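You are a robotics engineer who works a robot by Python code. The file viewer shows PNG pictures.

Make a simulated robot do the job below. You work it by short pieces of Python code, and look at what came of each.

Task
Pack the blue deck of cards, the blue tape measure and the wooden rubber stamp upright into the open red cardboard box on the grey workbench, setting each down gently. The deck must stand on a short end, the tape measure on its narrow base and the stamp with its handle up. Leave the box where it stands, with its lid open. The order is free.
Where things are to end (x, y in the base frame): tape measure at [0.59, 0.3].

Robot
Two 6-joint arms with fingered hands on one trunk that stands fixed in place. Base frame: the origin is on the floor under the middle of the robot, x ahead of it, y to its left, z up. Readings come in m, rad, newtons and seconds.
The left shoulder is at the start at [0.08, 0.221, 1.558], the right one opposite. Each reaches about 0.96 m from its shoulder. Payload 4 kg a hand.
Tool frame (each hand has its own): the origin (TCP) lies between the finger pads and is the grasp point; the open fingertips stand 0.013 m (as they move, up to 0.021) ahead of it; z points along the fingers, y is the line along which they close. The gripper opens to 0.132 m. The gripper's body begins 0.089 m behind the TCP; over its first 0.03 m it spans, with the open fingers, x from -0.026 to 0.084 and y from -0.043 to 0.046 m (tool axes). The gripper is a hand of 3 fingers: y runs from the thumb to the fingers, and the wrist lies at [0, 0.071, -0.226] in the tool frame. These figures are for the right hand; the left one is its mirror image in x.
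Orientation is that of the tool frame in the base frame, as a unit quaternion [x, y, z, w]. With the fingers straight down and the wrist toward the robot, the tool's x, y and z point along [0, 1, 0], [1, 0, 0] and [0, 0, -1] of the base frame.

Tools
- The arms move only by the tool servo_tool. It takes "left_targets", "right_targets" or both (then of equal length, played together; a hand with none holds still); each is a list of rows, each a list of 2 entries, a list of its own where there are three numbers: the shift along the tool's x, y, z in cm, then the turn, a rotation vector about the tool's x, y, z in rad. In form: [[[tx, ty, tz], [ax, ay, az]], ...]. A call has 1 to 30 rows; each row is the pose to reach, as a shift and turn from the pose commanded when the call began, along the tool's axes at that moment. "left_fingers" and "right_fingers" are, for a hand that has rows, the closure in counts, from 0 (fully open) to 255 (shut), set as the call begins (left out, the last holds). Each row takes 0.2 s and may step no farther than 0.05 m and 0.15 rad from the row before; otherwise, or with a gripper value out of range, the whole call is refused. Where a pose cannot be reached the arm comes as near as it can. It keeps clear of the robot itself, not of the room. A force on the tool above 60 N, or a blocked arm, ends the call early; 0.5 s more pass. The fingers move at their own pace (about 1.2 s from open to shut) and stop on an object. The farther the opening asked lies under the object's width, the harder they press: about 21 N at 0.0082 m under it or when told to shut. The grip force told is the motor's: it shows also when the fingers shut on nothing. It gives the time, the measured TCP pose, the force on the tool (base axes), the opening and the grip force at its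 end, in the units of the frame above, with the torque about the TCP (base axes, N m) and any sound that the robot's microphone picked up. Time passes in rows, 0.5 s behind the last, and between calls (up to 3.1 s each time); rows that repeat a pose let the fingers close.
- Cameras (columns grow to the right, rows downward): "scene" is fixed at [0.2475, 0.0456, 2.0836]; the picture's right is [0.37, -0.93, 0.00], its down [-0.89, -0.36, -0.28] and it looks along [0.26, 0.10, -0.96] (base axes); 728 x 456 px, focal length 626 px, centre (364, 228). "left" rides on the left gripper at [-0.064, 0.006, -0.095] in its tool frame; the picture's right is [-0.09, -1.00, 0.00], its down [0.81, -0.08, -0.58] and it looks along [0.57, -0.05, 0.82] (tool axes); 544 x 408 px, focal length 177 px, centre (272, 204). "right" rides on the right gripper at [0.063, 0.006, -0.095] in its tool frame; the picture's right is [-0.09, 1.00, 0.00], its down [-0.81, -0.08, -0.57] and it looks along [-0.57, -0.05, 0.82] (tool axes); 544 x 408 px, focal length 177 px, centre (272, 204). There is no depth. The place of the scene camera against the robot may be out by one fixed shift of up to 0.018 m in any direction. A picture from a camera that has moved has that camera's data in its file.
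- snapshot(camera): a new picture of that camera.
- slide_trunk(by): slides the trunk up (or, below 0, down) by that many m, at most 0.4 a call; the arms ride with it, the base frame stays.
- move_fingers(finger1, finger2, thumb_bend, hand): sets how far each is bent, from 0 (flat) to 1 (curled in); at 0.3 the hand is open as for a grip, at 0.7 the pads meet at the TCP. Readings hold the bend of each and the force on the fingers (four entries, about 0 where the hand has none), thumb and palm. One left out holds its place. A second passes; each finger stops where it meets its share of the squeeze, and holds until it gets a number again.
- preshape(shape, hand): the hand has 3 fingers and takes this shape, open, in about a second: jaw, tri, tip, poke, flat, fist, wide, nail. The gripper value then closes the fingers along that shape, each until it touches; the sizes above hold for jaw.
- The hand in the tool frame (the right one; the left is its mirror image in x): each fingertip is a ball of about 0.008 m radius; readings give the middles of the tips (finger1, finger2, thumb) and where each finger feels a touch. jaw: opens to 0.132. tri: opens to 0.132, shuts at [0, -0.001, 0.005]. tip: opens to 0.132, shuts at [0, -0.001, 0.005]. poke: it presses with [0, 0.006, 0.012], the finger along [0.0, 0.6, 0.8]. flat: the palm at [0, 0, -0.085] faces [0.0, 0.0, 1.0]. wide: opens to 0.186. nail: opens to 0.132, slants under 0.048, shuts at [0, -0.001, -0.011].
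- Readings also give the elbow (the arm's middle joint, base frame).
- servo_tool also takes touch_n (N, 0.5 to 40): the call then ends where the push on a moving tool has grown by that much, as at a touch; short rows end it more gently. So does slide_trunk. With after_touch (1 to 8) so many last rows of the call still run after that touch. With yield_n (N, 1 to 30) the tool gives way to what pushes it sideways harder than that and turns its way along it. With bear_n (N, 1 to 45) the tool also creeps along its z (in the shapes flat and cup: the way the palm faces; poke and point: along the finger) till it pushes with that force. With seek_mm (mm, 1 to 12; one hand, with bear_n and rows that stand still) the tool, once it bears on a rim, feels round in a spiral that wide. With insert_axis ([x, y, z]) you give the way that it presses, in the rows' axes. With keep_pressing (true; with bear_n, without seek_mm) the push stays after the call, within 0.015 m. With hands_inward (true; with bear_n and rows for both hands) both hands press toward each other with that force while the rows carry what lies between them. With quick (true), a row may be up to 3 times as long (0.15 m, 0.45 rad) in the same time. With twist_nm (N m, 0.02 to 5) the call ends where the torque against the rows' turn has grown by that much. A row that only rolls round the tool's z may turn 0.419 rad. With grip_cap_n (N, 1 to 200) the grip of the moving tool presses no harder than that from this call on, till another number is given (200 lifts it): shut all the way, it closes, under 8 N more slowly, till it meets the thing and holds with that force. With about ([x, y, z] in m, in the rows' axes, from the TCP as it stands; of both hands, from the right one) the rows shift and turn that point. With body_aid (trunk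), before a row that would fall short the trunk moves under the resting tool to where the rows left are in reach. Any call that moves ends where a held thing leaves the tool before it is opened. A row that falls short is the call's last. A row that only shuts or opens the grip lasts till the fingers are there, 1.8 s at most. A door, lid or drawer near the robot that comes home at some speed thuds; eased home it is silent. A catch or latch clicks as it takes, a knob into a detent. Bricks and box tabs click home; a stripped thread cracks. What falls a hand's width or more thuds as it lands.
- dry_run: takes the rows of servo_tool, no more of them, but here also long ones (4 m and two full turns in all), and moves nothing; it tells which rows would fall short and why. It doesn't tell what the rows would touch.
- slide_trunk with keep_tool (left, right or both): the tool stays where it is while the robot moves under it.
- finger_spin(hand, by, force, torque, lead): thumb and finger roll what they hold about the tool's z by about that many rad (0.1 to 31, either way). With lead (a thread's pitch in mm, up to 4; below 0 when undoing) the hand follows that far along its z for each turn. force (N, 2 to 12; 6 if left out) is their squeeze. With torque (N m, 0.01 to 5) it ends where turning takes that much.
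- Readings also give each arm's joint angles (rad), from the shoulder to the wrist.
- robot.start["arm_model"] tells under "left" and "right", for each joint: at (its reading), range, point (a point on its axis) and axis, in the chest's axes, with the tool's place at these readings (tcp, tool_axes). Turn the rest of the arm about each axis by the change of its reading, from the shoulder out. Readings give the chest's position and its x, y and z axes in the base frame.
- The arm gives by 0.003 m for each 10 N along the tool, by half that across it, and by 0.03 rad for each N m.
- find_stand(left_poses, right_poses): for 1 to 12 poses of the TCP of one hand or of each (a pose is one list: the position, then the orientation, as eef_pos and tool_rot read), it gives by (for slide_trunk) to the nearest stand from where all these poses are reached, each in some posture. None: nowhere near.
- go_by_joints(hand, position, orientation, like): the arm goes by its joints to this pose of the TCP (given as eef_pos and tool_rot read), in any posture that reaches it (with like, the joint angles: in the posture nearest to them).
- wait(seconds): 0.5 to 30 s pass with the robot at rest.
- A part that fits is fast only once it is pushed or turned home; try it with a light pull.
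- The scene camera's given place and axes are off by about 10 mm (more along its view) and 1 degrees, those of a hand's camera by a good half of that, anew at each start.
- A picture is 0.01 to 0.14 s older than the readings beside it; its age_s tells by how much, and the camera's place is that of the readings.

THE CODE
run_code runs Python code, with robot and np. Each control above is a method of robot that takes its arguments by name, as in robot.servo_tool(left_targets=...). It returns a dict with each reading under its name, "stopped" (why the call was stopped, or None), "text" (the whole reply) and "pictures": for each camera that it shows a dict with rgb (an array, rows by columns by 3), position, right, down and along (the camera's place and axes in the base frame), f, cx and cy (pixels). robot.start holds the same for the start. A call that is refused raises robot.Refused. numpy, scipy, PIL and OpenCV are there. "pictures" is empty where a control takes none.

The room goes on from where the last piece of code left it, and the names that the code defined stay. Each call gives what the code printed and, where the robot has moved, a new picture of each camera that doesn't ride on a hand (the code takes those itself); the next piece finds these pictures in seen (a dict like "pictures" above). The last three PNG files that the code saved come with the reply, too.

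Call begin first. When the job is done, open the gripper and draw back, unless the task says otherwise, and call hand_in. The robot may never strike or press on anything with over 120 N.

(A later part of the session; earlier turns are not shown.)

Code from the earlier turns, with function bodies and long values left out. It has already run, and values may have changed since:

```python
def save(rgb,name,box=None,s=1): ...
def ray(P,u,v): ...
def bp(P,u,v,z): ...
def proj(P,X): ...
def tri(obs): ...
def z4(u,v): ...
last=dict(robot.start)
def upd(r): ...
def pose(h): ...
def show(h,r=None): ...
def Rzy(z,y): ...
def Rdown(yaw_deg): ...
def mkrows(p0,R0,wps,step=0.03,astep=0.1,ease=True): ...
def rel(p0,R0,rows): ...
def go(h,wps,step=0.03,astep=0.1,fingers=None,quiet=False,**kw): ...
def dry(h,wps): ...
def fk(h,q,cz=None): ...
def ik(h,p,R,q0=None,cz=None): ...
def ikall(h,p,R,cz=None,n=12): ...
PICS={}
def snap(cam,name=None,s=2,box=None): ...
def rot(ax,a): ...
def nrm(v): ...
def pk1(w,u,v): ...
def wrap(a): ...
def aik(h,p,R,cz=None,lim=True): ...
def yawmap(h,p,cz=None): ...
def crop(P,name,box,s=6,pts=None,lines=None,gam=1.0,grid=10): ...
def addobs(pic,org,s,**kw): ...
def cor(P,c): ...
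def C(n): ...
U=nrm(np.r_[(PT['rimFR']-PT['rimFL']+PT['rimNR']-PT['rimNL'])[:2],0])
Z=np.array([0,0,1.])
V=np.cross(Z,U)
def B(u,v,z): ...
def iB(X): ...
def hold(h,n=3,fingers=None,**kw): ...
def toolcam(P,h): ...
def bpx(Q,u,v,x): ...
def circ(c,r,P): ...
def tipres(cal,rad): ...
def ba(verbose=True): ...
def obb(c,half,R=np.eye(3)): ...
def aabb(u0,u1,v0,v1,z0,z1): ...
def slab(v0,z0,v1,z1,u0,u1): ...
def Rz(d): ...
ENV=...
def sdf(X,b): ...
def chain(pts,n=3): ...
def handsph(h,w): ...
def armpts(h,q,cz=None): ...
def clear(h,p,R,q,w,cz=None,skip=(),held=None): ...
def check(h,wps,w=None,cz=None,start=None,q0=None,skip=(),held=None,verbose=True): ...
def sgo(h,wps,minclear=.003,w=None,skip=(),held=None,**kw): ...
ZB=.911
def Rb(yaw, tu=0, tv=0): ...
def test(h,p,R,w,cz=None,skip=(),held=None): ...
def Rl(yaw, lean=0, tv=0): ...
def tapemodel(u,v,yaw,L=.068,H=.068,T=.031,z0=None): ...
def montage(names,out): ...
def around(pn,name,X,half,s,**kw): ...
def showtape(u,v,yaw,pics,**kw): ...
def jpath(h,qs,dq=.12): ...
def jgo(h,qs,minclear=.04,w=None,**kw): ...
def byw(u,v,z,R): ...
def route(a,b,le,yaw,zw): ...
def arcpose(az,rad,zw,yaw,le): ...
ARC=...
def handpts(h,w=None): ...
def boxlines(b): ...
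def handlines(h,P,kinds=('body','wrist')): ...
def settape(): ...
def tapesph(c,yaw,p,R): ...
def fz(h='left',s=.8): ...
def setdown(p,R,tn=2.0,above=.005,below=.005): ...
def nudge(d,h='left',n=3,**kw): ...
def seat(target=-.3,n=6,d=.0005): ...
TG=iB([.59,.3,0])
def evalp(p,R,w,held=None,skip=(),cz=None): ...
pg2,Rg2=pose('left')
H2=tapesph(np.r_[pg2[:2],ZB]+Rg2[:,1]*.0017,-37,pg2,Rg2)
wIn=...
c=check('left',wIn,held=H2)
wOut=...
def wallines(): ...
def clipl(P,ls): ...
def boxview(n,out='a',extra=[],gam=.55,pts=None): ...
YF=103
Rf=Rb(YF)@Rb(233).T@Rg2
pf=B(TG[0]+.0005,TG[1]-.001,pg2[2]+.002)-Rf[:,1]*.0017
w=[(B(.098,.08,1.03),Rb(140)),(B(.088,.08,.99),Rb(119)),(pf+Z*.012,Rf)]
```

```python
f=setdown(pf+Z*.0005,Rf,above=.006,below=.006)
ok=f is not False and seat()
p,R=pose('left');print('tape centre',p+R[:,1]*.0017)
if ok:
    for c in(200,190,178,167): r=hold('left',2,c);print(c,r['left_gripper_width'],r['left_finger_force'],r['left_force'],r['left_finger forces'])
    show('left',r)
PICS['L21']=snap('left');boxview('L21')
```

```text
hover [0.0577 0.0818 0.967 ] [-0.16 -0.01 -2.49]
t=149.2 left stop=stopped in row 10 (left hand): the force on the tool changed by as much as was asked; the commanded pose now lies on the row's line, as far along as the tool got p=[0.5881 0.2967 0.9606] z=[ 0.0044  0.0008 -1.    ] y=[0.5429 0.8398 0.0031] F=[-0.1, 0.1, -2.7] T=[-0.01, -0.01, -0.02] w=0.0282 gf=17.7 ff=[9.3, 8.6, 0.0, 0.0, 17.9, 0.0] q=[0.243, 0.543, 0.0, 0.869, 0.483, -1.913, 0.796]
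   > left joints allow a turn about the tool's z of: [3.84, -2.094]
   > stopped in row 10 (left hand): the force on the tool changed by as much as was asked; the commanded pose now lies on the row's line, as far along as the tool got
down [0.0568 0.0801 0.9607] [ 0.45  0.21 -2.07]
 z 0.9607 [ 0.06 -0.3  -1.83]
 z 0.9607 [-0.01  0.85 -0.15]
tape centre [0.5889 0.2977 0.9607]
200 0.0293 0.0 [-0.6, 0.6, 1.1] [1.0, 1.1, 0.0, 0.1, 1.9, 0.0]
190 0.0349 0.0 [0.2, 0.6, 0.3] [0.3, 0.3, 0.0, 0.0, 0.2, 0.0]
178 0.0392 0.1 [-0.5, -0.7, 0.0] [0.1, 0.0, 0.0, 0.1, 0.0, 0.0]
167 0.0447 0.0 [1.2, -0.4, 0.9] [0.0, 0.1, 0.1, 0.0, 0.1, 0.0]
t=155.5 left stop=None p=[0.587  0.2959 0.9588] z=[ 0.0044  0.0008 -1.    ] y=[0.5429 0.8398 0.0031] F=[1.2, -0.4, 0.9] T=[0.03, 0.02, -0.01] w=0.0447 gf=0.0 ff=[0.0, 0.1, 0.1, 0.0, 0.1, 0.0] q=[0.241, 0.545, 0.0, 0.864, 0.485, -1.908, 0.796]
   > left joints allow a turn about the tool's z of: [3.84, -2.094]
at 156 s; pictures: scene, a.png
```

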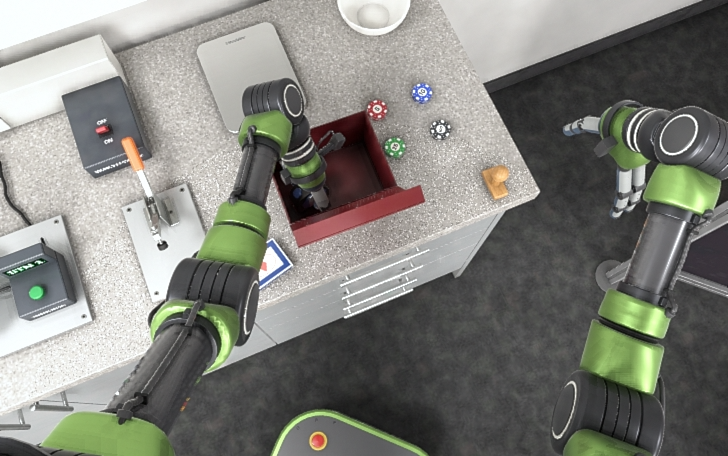

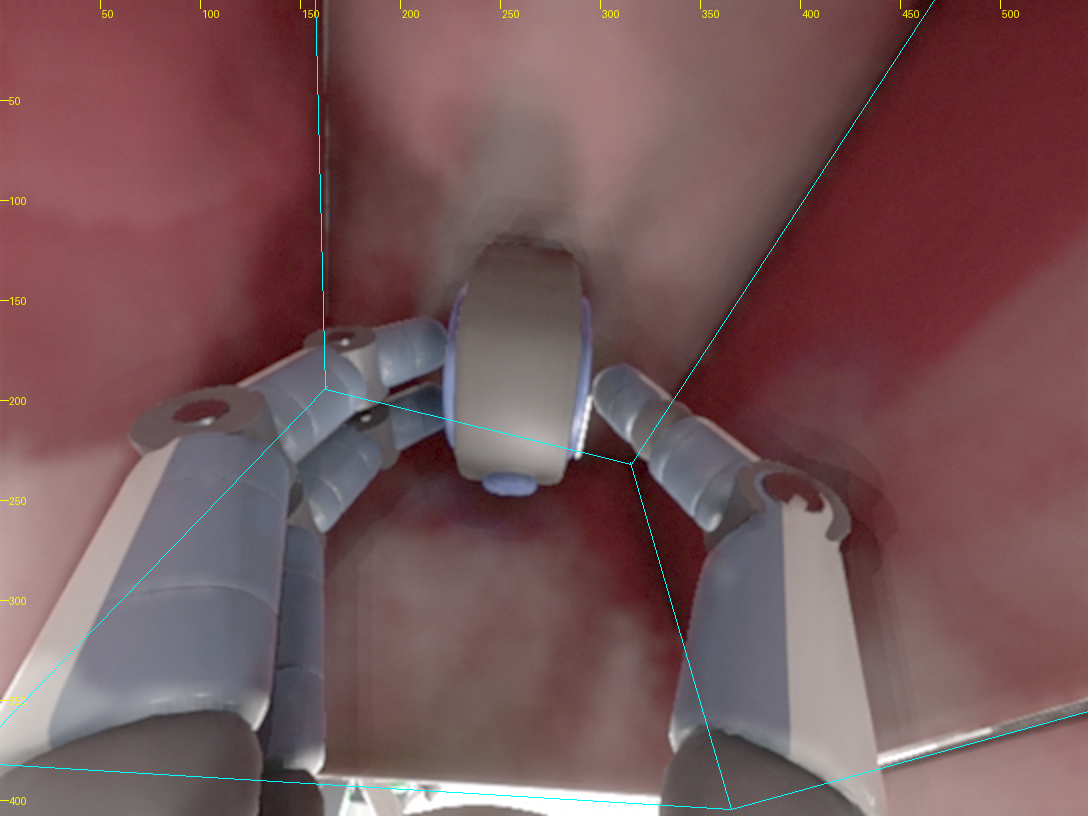

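```python
p,R=pose('left');ct=iB(p+R[:,1]*.002);ZF=ZB+.003
TAPE=dict(u=ct[0],v=ct[1],yaw=YF-90)
ENV['tape']=obb((ct[0],ct[1],ZF+.027),(.035,.016,.027),Rz(YF-90));ENV['tape2']=obb((ct[0],ct[1],ZF+.06),(.024,.016,.008),Rz(YF-90))
wOut=[(p+Z*.018-R[:,0]*.014+R[:,1]*.001,R),(p+Z*.038-R[:,0]*.03+R[:,1]*.001,R),(B(.096,.081,1.012),Rb(115)),(B(.098,.08,1.04),Rb(138)),(B(.095,.082,1.11),Rb(150))]
sgo('left',wOut,minclear=.003,step=.005,astep=.05,touch_n=4)
PICS['L22']=snap('left');boxview('L22',extra=tapemodel(TAPE['u'],TAPE['v'],TAPE['yaw'],.069,.067,.03,ZF))
```

```text
[0.07  0.083 0.977] mg 0.09 jump 0.02 q [ 0.23  0.58  0.85  0.5  -1.92  0.82] | tape:5(fing) tape2:5(fing) wF:11(fing) wN:14(fing)
  [0.086 0.087 0.997] mg 0.06 jump 0.01 q [ 0.21  0.6   0.86  0.51 -1.95  0.86] | tape2:6(fing) wF:8(fing) tape:9(fing) wN:18(fing)
  [0.096 0.081 1.012] mg 0.07 jump 0.05 q [ 0.2   0.56  0.99  0.61 -1.9   1.1 ] | tape2:9(fing) wF:11(fing) wN:21(fing) tape:21(fing)
  [0.098 0.08  1.04 ] mg 0.11 jump 0.05 q [ 0.22  0.46  1.23  0.7  -1.78  1.51] | wF:19(fing) tape2:20(fing) wN:25(fing) lid:27(fing)
  [0.095 0.082 1.11 ] mg 0.20 jump 0.04 q [ 0.23  0.44  1.46  0.72 -1.81  1.8 ] | wF:36(fing) wN:43(fing) lid:46(fing) wL:48(fing)
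t=164.7 left stop=None p=[0.6151 0.2726 1.1117] z=[-0.0035 -0.0045 -1.    ] y=[-0.2401  0.9707 -0.0035] F=[-0.7, -0.2, -0.2] T=[-0.01, -0.02, -0.02] w=0.045 gf=0.1 ff=[0.0, 0.0, 0.0, 0.0, 0.0, 0.1] q=[0.229, 0.438, 0.0, 1.477, 0.728, -1.826, 1.806]
   > left joints allow a turn about the tool's z of: [0.349, -1.222]
at 165 s; pictures: scene, a.png
```

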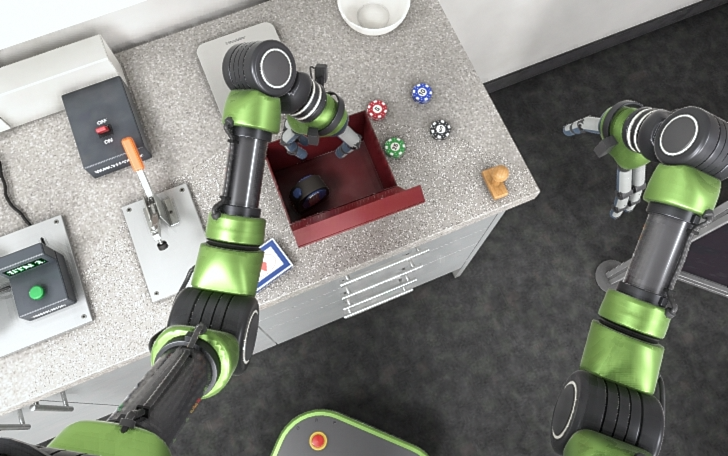

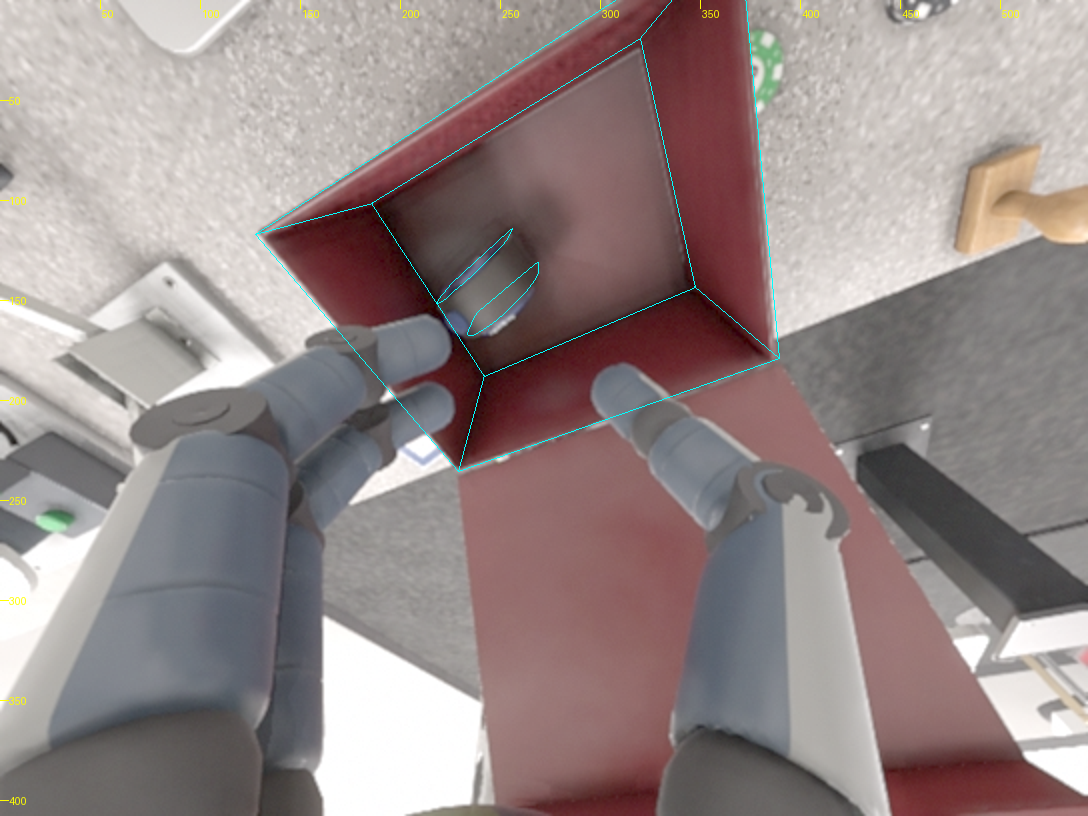

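```python
sgo('right',[(B(.60,-.16,1.15),Rb(275))],minclear=.03)
w=[(B(.02,.10,1.12),Rb(162)),(B(-.11,.06,1.10),Rb(185))]
sgo('left',w,minclear=.02,step=.025)
r=upd(robot.slide_trunk(by=1.5585-last['chest position'][2]));print(last['chest position'])
c=check('left',ARC,w=.06);p0,R0=pose('left');t=robot.dry_run(left_targets=rel(p0,R0,ARC))['text'];print(t)
if c['ok'] and c['clear']>.02 and 'every row' in t: go('left',ARC,step=.025,astep=.08,fingers=125)
def stamplines(u,v,yaw,P,z0=None,prof=[(.018,.005),(.028,.0055),(.04,.009),(.05,.013),(.06,.0145),(.068,.0115),(.073,.006)]):
    z0=ZB if z0 is None else z0
    ls=boxlines(obb((u,v,z0+.009),(.0305,.015,.009),Rz(yaw)));c=B(u,v,z0);d=c-P['position'];e=nrm(np.cross(Z,d))
    for s in(-1,1):
        q=[c+Z*z+e*r*s for z,r in prof];ls+=list(zip(q[:-1],q[1:]))
    return ls
def showstamp(u,v,yaw,pics,**kw):
    ns=[]
    for i,(pn,half,s) in enumerate(pics): around(pn,f't{i}',B(u,v,ZB+.04),half,s,lines=stamplines(u,v,yaw,C(pn),**kw),gam=.8);ns.append(f't{i}')
    montage(ns,'a')
PICS['R12']=snap('right')
showstamp(.404,-.0265,90,[('L8',70,5),('L22',50,7),('R12',25,14)])
```

```text
[ 0.6  -0.16  1.15] mg 0.59 jump 0.07 q [ 0.14  0.96  0.66  0.6  -1.25  2.06] | stamp:174(fing) bench:239(fing) flap:257(body) lid:258(body)
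t=166.8 right stop=None p=[ 0.7913 -0.2616  1.1485] z=[ 0.0033  0.0031 -1.    ] y=[-0.6542 -0.7563 -0.0044] F=[-0.6, -0.5, 0.6] T=[-0.02, 0.01, 0.02] w=0.1319 gf=0.1 ff=[0.0, 0.0, 0.1, 0.1, 0.0, 0.0] q=[0.141, 0.927, 0.0, 0.721, 0.606, -1.274, 2.068]
   > right joints allow a turn about the tool's z of: [0.698, -0.175]
  [0.02 0.1  1.12] mg 0.18 jump 0.02 q [ 0.37  0.37  1.61  0.73 -1.83  1.9 ] | wL:67(fing) flap:75(arm) wF:76(fing) lid:87(fing)
  [-0.11  0.06  1.1 ] mg 0.18 jump 0.03 q [ 0.62  0.09  1.93  0.69 -1.76  2.04] | wL:61(fing) wF:79(fing) clamp:84(fing) lid:91(fing)
t=169.5 left stop=None p=[0.458  0.4017 1.1002] z=[ 0.0038  0.0061 -1.    ] y=[-0.7568  0.6537  0.0011] F=[0.1, 0.1, 0.8] T=[0.0, -0.03, 0.0] w=0.045 gf=0.1 ff=[0.1, 0.1, 0.0, 0.0, 0.0, 0.0] q=[0.616, 0.079, 0.0, 1.944, 0.688, -1.761, 2.037]
   > left joints allow a turn about the tool's z of: [0.349, -1.047]
[0.0044, 0.0, 1.5586]
  [-0.141 -0.054  1.029] mg 0.25 jump 0.03 q [ 0.67 -0.25  2.13  0.69 -1.69  1.91] | clamp:54(fing) lid:66(fing) wL:70(fing) wN:73(fing)
  [-0.099 -0.131  0.989] mg 0.31 jump 0.03 q [ 0.46 -0.38  2.11  0.7  -1.68  1.69] | lid:39(body) flap:68(body) deck:68(fing) bench:69(fing)
  [-0.059 -0.164  0.989] mg 0.34 jump 0.04 q [ 0.25 -0.4   2.13  0.69 -1.6   1.78] | lid:32(body) flap:56(body) deck:70(fing) bench:71(fing)
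  [-0.02  -0.192  0.989] mg 0.43 jump 0.04 q [ 0.04 -0.4   2.13  0.65 -1.47  1.94] | lid:42(body) flap:55(wrist) bench:87(fing) deck:94(fing)
  [ 0.018 -0.212  0.984] mg 0.44 jump 0.04 q [-0.16 -0.39  2.11  0.58 -1.32  2.06] | lid:52(body) flap:57(wrist) bench:106(fing) wN:116(body)
  [ 0.095 -0.174  0.983] mg 0.47 jump 0.03 q [-0.35 -0.27  1.99  0.31 -1.03  2.26] | lid:57(body) flap:62(body) bench:90(fing) wN:125(body)
  [ 0.17  -0.135  0.99 ] mg 0.25 jump 0.07 q [-0.56 -0.1   1.77 -0.3  -0.85  2.75] | lid:57(body) flap:60(body) bench:82(fing) wN:113(fing)
every row is in reach
left fingertips at the last pose, as now bent (base frame): [[0.503, 0.098, 0.993], [0.488, 0.084, 0.98], [0.537, 0.044, 0.988]]
t=176.5 left stop=None p=[0.5134 0.0635 0.9935] z=[ 0.4078  0.3617 -0.8384] y=[-0.6676  0.7446 -0.0035] F=[0.3, -0.5, -0.6] T=[-0.02, -0.01, -0.04] w=0.0673 gf=0.0 ff=[0.0, 0.1, 0.0, 0.1, 0.1, 0.1] q=[-0.569, -0.098, 0.0, 1.782, -0.309, -0.855, 2.756]
   > left joints allow a turn about the tool's z of: [1.92, -0.175]
at 177 s; pictures: scene
```

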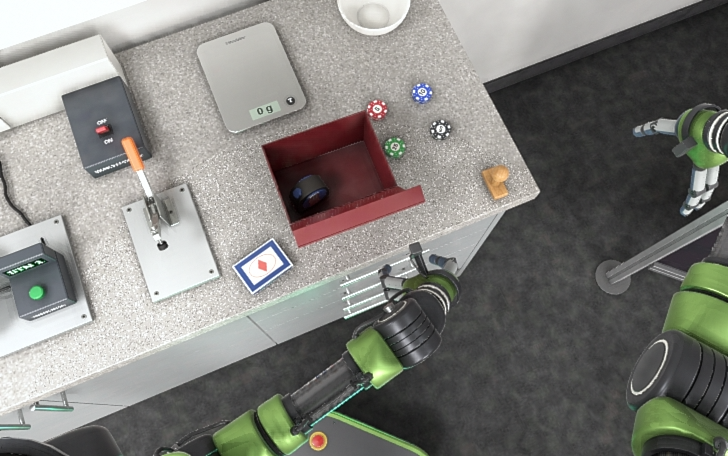

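```python
r=upd(robot.slide_trunk(by=-.07,keep_tool='both'));print(last['chest position'],r['stopped'])
sgo('left',[(B(.29,-.13,1.01),Rl(178,30))],minclear=.02,step=.02)
snap('left','L23')
showstamp(.404,-.0265,90,[('L23',70,5),('L22',50,7),('R12',25,14)])
import os;print(sorted(os.listdir('.')))
```

```text
[0.0049, -0.0015, 1.4893] None
  [ 0.29 -0.13  1.01] mg 0.28 jump 0.03 q [-0.59  0.25  1.64 -0.24 -1.07  2.72] | lid:47(body) flap:48(body) stamp:84(fing) bench:85(fing)
t=180.6 left stop=None p=[ 0.5991 -0.0153  1.0089] z=[ 0.3713  0.336  -0.8656] y=[-0.672   0.7405 -0.0008] F=[0.6, 0.4, -0.2] T=[-0.01, 0.03, 0.01] w=0.0673 gf=0.0 ff=[0.0, 0.0, 0.0, 0.0, 0.1, 0.1] q=[-0.592, 0.241, 0.0, 1.653, -0.251, -1.08, 2.73]
   > left joints allow a turn about the tool's z of: [1.745, -0.175]
['.link', '.mark', '.new', '.shown', 'L1.png', 'L12.png', 'L13.png', 'L15.png', 'L2.png', 'L23.png', 'L3.png', 'L4.png', 'L5.png', 'L6.png', 'R1.png', 'R2.png', 'R3.png', 'R4.png', 'R5.png', 'R6.png', 'R7.png', 'a.png', 'b.png', 'c.png', 'l.png', 'now.json', 'pics', 'printed.txt', 'r.png']
at 181 s; pictures: scene, L23.png
```

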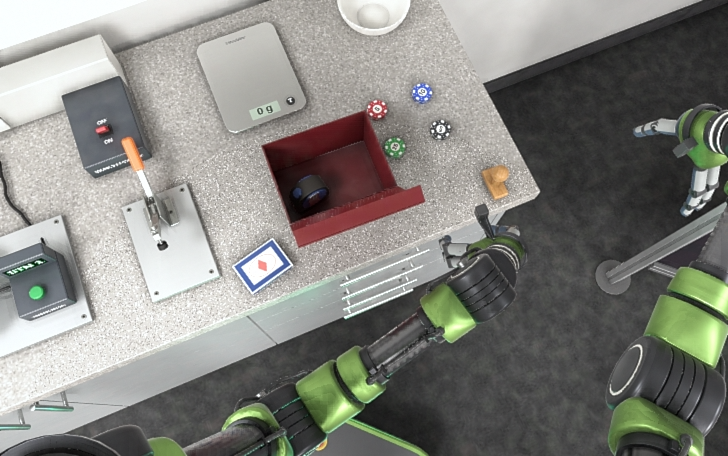

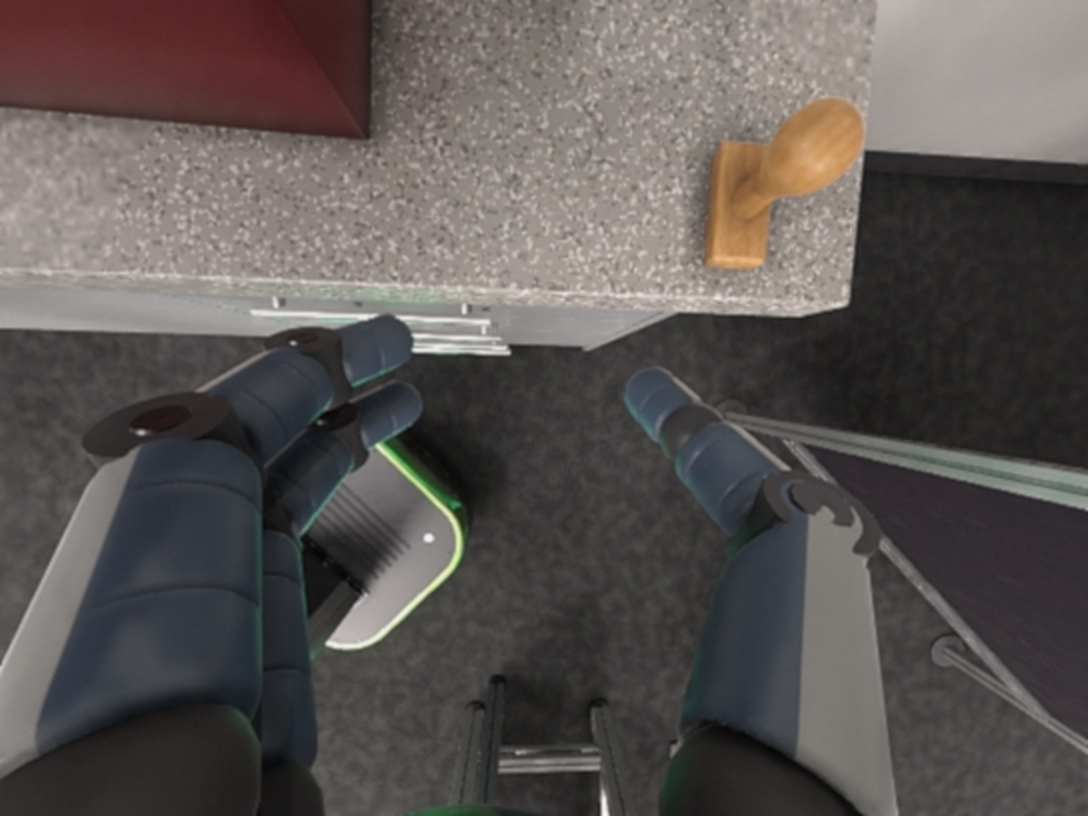

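```python
showstamp(.404,-.0265,90,[('L23',60,5),('L22',50,6),('L8',75,4)])
```

```text
at 181 s; pictures: a.png
```

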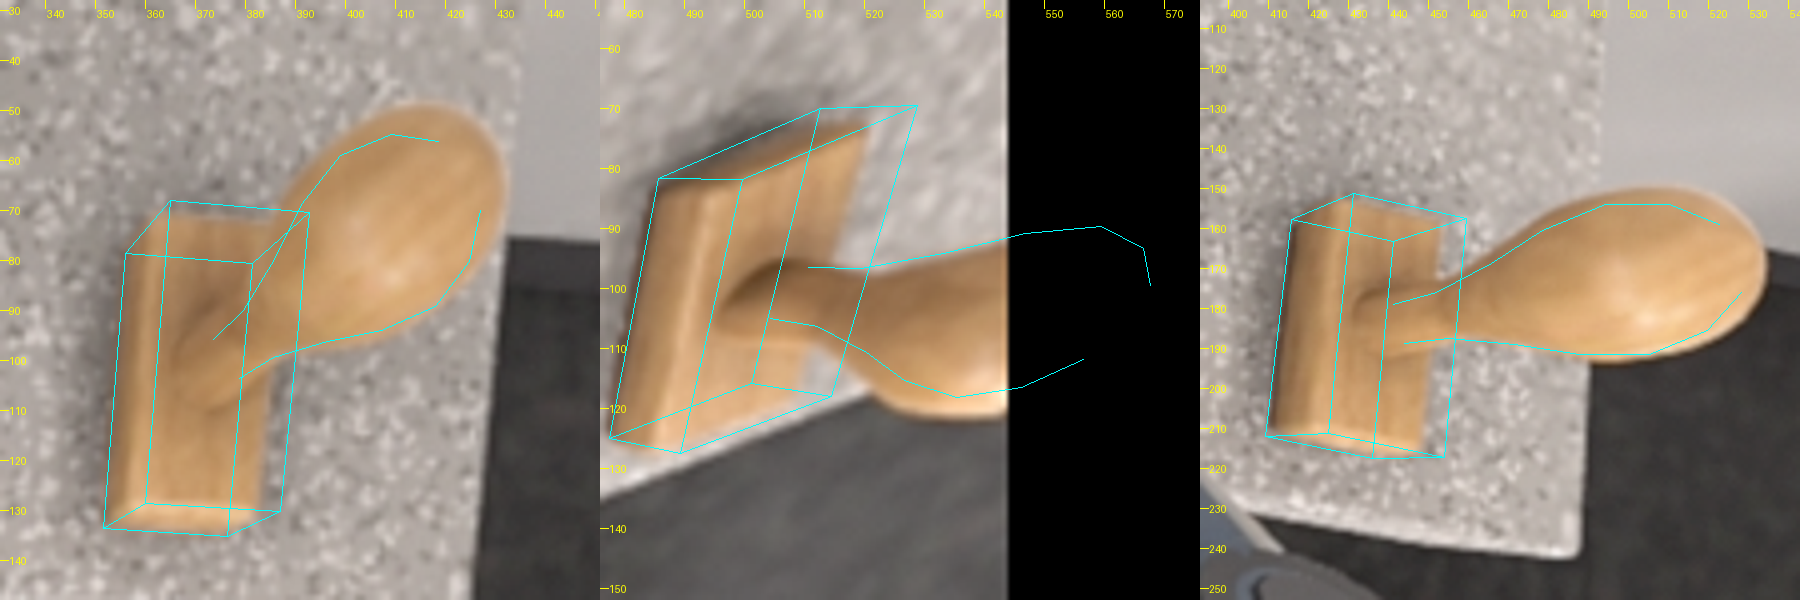

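```python
ST=dict(u=.4035,v=-.0262,yaw=90)
Rg=Rl(180,28);kc=B(ST['u'],ST['v'],ZB+.059);pg=kc-Rg[:,2]*.0046+Rg[:,1]*.001
w=[(pg-Rg[:,2]*.07,Rg),(pg-Rg[:,2]*.05,Rg)]
sgo('left',w,minclear=.01,step=.015,astep=.05)
go('left',w[-1:]);check('left',[(pg,Rg)],skip=['stamp'])
snap('left','L24');PICS['R13']=snap('right')
showstamp(ST['u'],ST['v'],90,[('L24',70,6),('R13',35,12)])
```

```text
[ 0.402 -0.061  1.036] mg 0.28 jump 0.05 q [-0.51  0.63  1.12 -0.2  -0.95  2.72] | stamp:33(fing) lid:63(body) flap:63(body) bench:93(fing)
  [ 0.402 -0.052  1.018] mg 0.29 jump 0.02 q [-0.49  0.64  1.06 -0.19 -0.89  2.71] | stamp:26(fing) flap:69(arm) lid:69(arm) bench:89(fing)
t=184.1 left stop=None p=[ 0.7355 -0.0429  1.0177] z=[ 0.3387  0.3269 -0.8823] y=[-0.6939  0.7201  0.0004] F=[-0.3, 0.0, 0.5] T=[-0.02, -0.01, 0.01] w=0.0673 gf=0.1 ff=[0.0, 0.0, 0.0, 0.1, 0.0, 0.0] q=[-0.497, 0.637, 0.0, 1.07, -0.195, -0.897, 2.71]
   > left joints allow a turn about the tool's z of: [1.396, -0.175]
t=184.6 left stop=None p=[ 0.7339 -0.0437  1.0172] z=[ 0.3272  0.3296 -0.8856] y=[-0.698   0.716   0.0086] F=[-0.2, -0.8, -0.4] T=[0.01, -0.01, 0.02] w=0.0673 gf=0.0 ff=[0.1, 0.0, 0.0, 0.1, 0.1, 0.0] q=[-0.501, 0.641, 0.0, 1.068, -0.199, -0.906, 2.724]
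   > left joints allow a turn about the tool's z of: [1.396, -0.175]
  [ 0.402 -0.028  0.974] mg 0.29 jump 0.06 q [-0.46  0.68  0.86 -0.18 -0.73  2.7 ] | bench:45(fing) lid:45(arm) flap:45(arm) chips:113(fing)
at 185 s; pictures: scene, L24.png, a.png
```

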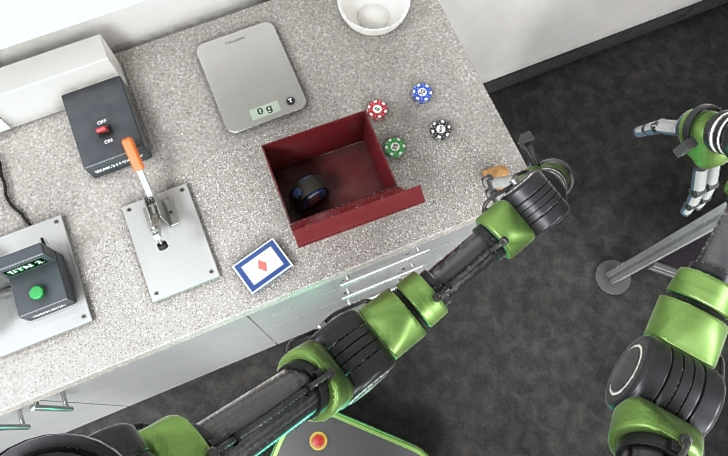

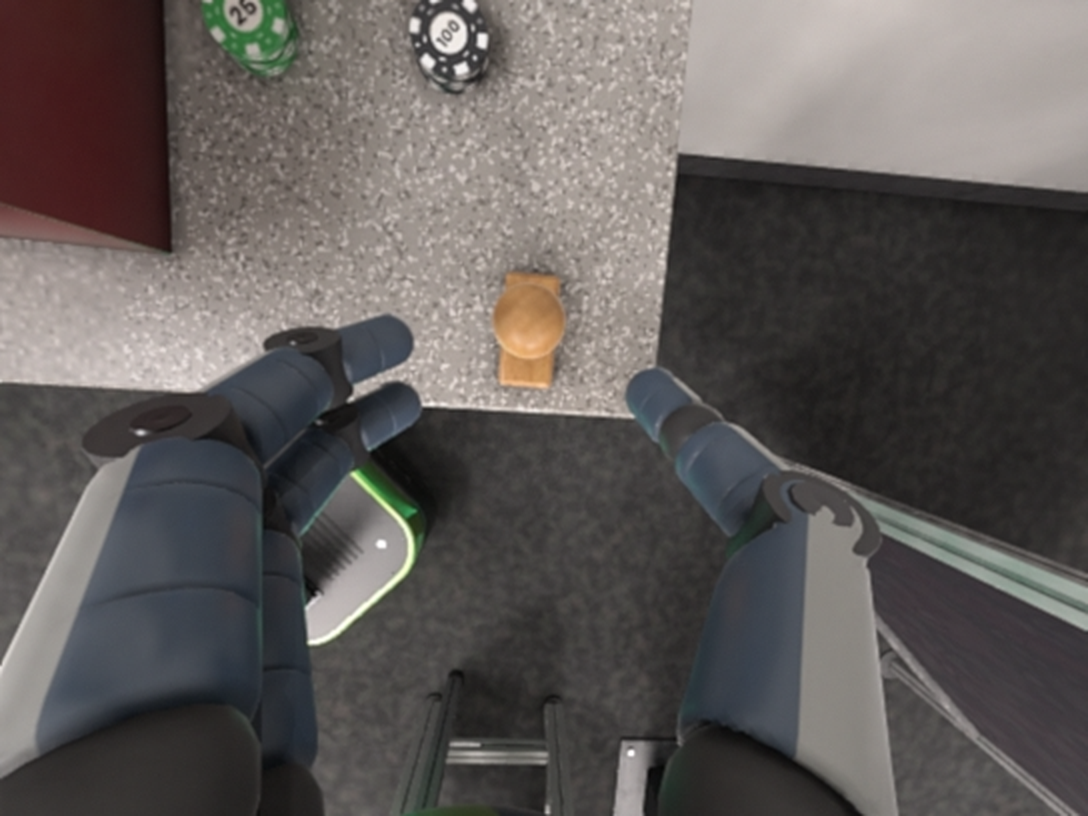

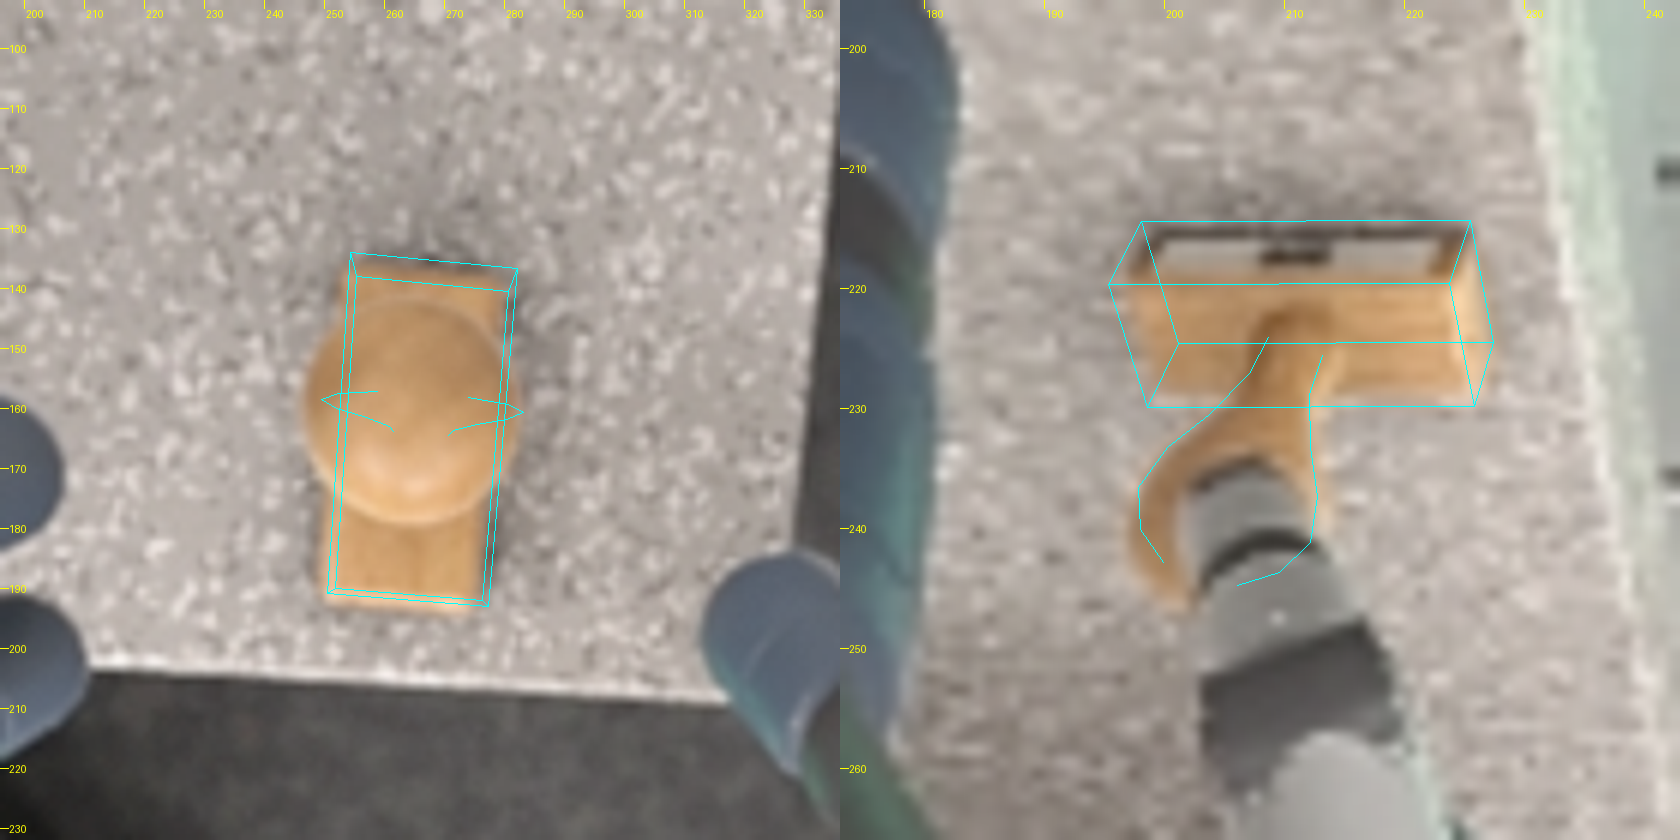

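```python
ST=dict(u=.4022,v=-.027,yaw=90)
kc=B(ST['u'],ST['v'],ZB+.059);pg=kc-Rg[:,2]*.0046-Rg[:,1]*.0013
go('left',[(pg,Rg)],step=.008,touch_n=4)
go('left',[(pg,Rg)],fingers=168);hold('left',2)
PICS['L25']=snap('left');PICS['R14']=snap('right');print(iB(pose('left')[0]),iB(pg))
showstamp(ST['u'],ST['v'],90,[('L25',70,6),('R14',35,12)])
```

```text
t=187.0 left stop=None p=[ 0.7495 -0.0289  0.975 ] z=[ 0.3373  0.3245 -0.8837] y=[-0.6996  0.7145 -0.0046] F=[-0.1, 0.1, 0.2] T=[0.02, -0.01, 0.0] w=0.0673 gf=0.1 ff=[0.0, 0.0, 0.0, 0.0, 0.1, 0.0] q=[-0.466, 0.672, 0.0, 0.888, -0.195, -0.744, 2.721]
   > left joints allow a turn about the tool's z of: [1.047, -0.175]
t=187.8 left stop=None p=[ 0.751  -0.0276  0.9729] z=[ 0.3433  0.3252 -0.8811] y=[-0.6948  0.7192 -0.0052] F=[0.1, 0.1, -0.5] T=[-0.04, -0.01, -0.02] w=0.0488 gf=0.0 ff=[0.0, 0.0, 0.0, 0.0, 0.0, 0.0] q=[-0.464, 0.667, 0.0, 0.888, -0.194, -0.733, 2.709]
   > left joints allow a turn about the tool's z of: [1.047, -0.175]
[ 0.4031 -0.0286  0.9729] [ 0.4035 -0.0292  0.9741]
at 189 s; pictures: scene, a.png
```

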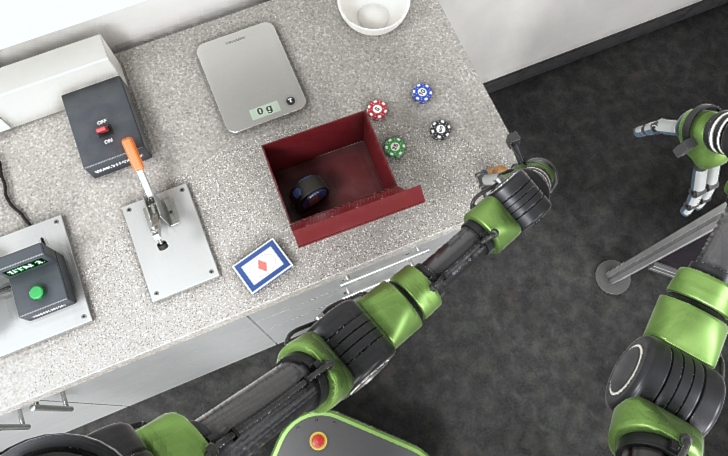

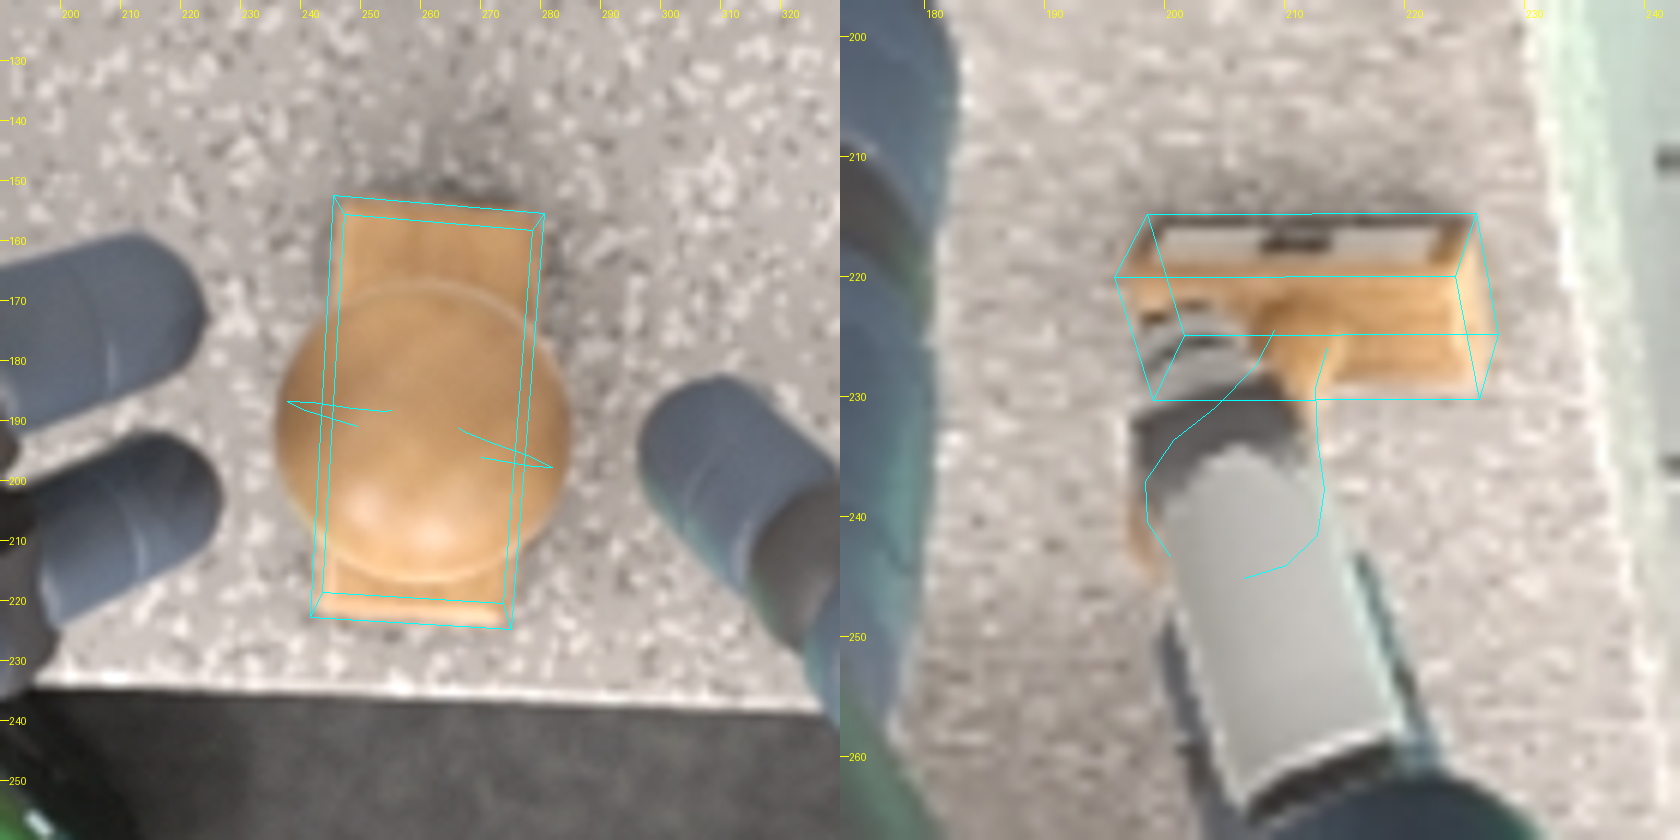

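```python
r=hold('left',2,186);print(r['left_gripper_width'])
r=hold('left',8,240,grip_cap_n=7);show('left',r);print(r['left_fingertips'])
PICS['L26']=snap('left');pgS,RgS=pose('left')
if .015<last['left_gripper_width']<.035:
    go('left',[(pgS+Z*.015,RgS)],step=.004);print(fz())
PICS['L27']=snap('left');PICS['R15']=snap('right')
for i,n in enumerate(('L26','L27')):crop(PICS[n],f't{i}',(200,130,320,250),5,gam=.8)
crop(PICS['R15'],'t2',(175,200,250,275),8)
montage(['t0','t1','t2'],'a')
```

```text
0.0341
t=191.7 left stop=None p=[ 0.7516 -0.0282  0.9727] z=[ 0.3433  0.3252 -0.8811] y=[-0.6948  0.7192 -0.0052] F=[-0.5, 0.6, 0.2] T=[0.0, 0.01, -0.02] w=0.0238 gf=7.5 ff=[4.5, 3.6, 0.0, 0.0, 8.0, 0.1] q=[-0.464, 0.67, 0.0, 0.883, -0.194, -0.731, 2.709]
   > left joints allow a turn about the tool's z of: [1.047, -0.175]
[[-0.0121, 0.0203, 0.0057], [0.012, 0.0201, 0.0054], [0.0002, -0.0192, 0.0036]]
t=192.9 left stop=None p=[ 0.7523 -0.0268  0.9898] z=[ 0.3433  0.3252 -0.8811] y=[-0.6948  0.7192 -0.0052] F=[0.3, -0.7, -0.1] T=[-0.02, 0.0, 0.04] w=0.0238 gf=7.0 ff=[4.6, 3.6, 0.0, 0.1, 8.0, 0.0] q=[-0.464, 0.663, 0.0, 0.941, -0.183, -0.78, 2.695]
   > left joints allow a turn about the tool's z of: [1.047, -0.175]
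[ 0.06 -0.45 -0.32]
at 194 s; pictures: scene, a.png
```

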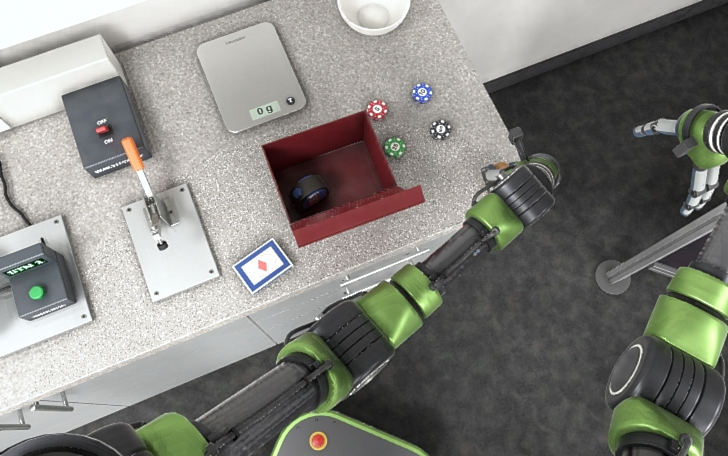

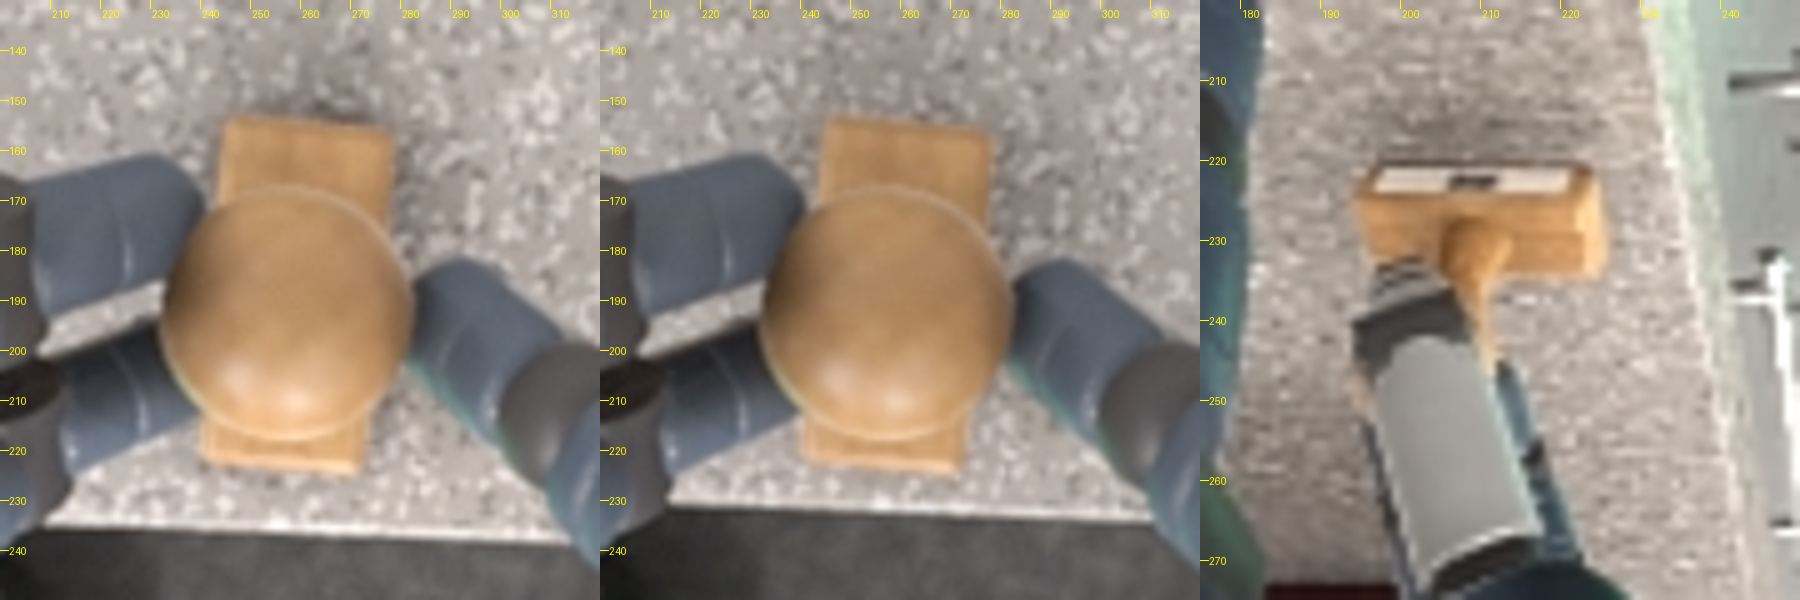

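```python
def stampsph(c,yaw,p,R):
    a=np.radians(yaw);e=np.cos(a)*U+np.sin(a)*V;n=np.cross(Z,e);o=[]
    for x in(-.024,0,.024):
        for y in(-.008,.008):o.append(np.r_[R.T@(c+e*x+n*y+Z*.008-p),.009])
    for z,r in((.03,.008),(.045,.012),(.06,.016)):o.append(np.r_[R.T@(c+Z*z-p),r])
    return np.array(o)
HS=stampsph(B(ST['u'],ST['v'],ZB),90,pgS,RgS);ENV.pop('stamp')
w=[(pgS+Z*.04-V*.015,RgS),(B(.29,-.115,1.015),Rl(178,28)),(B(.17,-.135,1.005),Rl(178,28))]
sgo('left',w,held=HS,minclear=.01,step=.018,astep=.05)
r=upd(robot.slide_trunk(by=.085,keep_tool='both'));show('left',r);print(last['chest position'])
Rs=Rb(143)@Rb(180).T@RgS;ps=B(-.075,.085,pgS[2])
wS=[(p+Z*.015,R) for p,R in ARC[-2::-1][:-1]]+[(B(-.135,-.06,1.04),Rl(168,8)),(B(-.11,.03,1.035),Rl(155,20)),(ps+Z*.03-U*.003,Rs),(ps+Z*.008,Rs)]
c=check('left',wS,held=HS);dry('left',wS)
```

```text
[ 0.404 -0.044  1.013] mg 0.30 jump 0.04 q [-0.48  0.65  1.02 -0.19 -0.86  2.7 ] | bench:24(held) lid:51(arm) flap:51(arm) chips:96(held)
  [ 0.29  -0.115  1.015] mg 0.31 jump 0.06 q [-0.54  0.27  1.64 -0.18 -1.1   2.68] | bench:39(held) lid:49(body) flap:50(body) wR:111(held)
  [ 0.17  -0.135  1.005] mg 0.33 jump 0.03 q [-0.51 -0.05  2.   -0.15 -1.13  2.64] | lid:29(body) flap:30(body) bench:39(held) wN:93(held)
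t=197.7 left stop=None p=[0.5125 0.0645 1.0039] z=[ 0.3481  0.3156 -0.8827] y=[-0.6727  0.7399 -0.0007] F=[-0.4, -0.2, -1.4] T=[0.01, 0.04, -0.01] w=0.0238 gf=7.1 ff=[4.6, 3.7, 0.1, 0.0, 7.9, 0.1] q=[-0.524, -0.052, 0.0, 2.009, -0.164, -1.14, 2.655]
   > left joints allow a turn about the tool's z of: [1.396, -0.175]
t=199.8 left stop=None p=[0.5125 0.0646 1.0036] z=[ 0.3494  0.3139 -0.8828] y=[-0.6663  0.7457  0.0014] F=[-0.3, 0.4, -0.5] T=[-0.03, 0.01, -0.03] w=0.0238 gf=6.8 ff=[4.6, 3.8, 0.0, 0.0, 7.9, 0.1] q=[-0.522, -0.087, 0.0, 1.805, -0.18, -0.904, 2.691]
[0.004, -0.0006, 1.5706]
  [ 0.095 -0.174  0.998] mg 0.37 jump 0.07 q [-0.35 -0.27  2.    0.31 -1.04  2.26] | bench:41(held) lid:43(body) flap:44(body) wN:107(held)
  [ 0.018 -0.212  0.999] mg 0.45 jump 0.03 q [-0.15 -0.39  2.11  0.58 -1.32  2.06] | lid:50(body) flap:52(body) bench:77(held) wN:133(body)
  [-0.02  -0.192  1.004] mg 0.43 jump 0.04 q [ 0.04 -0.4   2.13  0.65 -1.48  1.94] | lid:43(body) flap:50(body) bench:104(held) wN:120(body)
  [-0.059 -0.164  1.004] mg 0.40 jump 0.04 q [ 0.25 -0.4   2.13  0.69 -1.61  1.78] | lid:34(body) flap:44(body) bench:77(held) deck:99(held)
  [-0.099 -0.131  1.004] mg 0.32 jump 0.04 q [ 0.46 -0.38  2.12  0.71 -1.69  1.69] | lid:26(body) flap:42(body) bench:50(held) deck:62(held)
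  [-0.135 -0.06   1.04 ] mg 0.26 jump 0.02 q [ 0.66 -0.3   2.16  0.72 -1.75  1.6 ] | deck:37(held) lid:39(body) bench:42(held) flap:58(body)
  [-0.11   0.03   1.035] mg 0.26 jump 0.03 q [ 0.67 -0.13  1.96  0.78 -1.72  1.28] | deck:41(held) plate:51(held) clamp:55(fing) bench:58(held)
  [-0.078  0.085  1.003] mg 0.29 jump 0.04 q [ 0.66  0.01  1.69  0.84 -1.68  0.95] | bench:29(held) deck:35(held) wL:44(fing) clamp:48(fing)
  [-0.075  0.085  0.981] mg 0.35 jump 0.02 q [ 0.65  0.01  1.62  0.84 -1.63  0.91] | bench:7(held) deck:40(held) wL:41(fing) plate:49(held)
every row is in reach
left fingertips at the last pose, as now bent (base frame): [[0.509, 0.416, 0.982], [0.488, 0.412, 0.971], [0.503, 0.374, 0.978]]
at 200 s; pictures: scene
```

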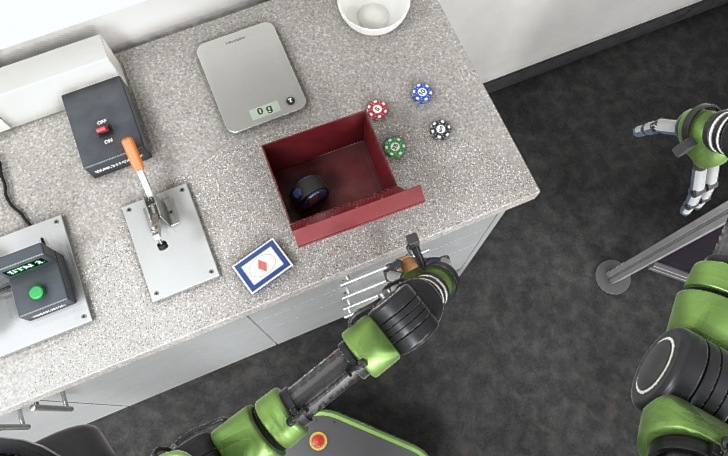

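```python
go('left',wS[:-1],step=.02,astep=.07)
PICS['L28']=snap('left')
for i,n in enumerate(('L27','L28')):crop(PICS[n],f't{i}',(200,130,320,250),6,gam=.8)
montage(['t0','t1'],'a')
```

```text
t=207.9 left stop=None p=[0.4963 0.3972 1.0038] z=[ 0.469   0.0543 -0.8815] y=[-0.1225  0.9925 -0.004 ] F=[0.0, -0.7, -0.3] T=[0.0, 0.0, -0.02] w=0.0238 gf=7.0 ff=[4.8, 4.0, 0.0, 0.1, 7.7, 0.0] q=[0.663, -0.005, 0.0, 1.71, 0.84, -1.681, 0.955]
   > left joints allow a turn about the tool's z of: [4.189, -1.745]
at 208 s; pictures: scene, a.png
```

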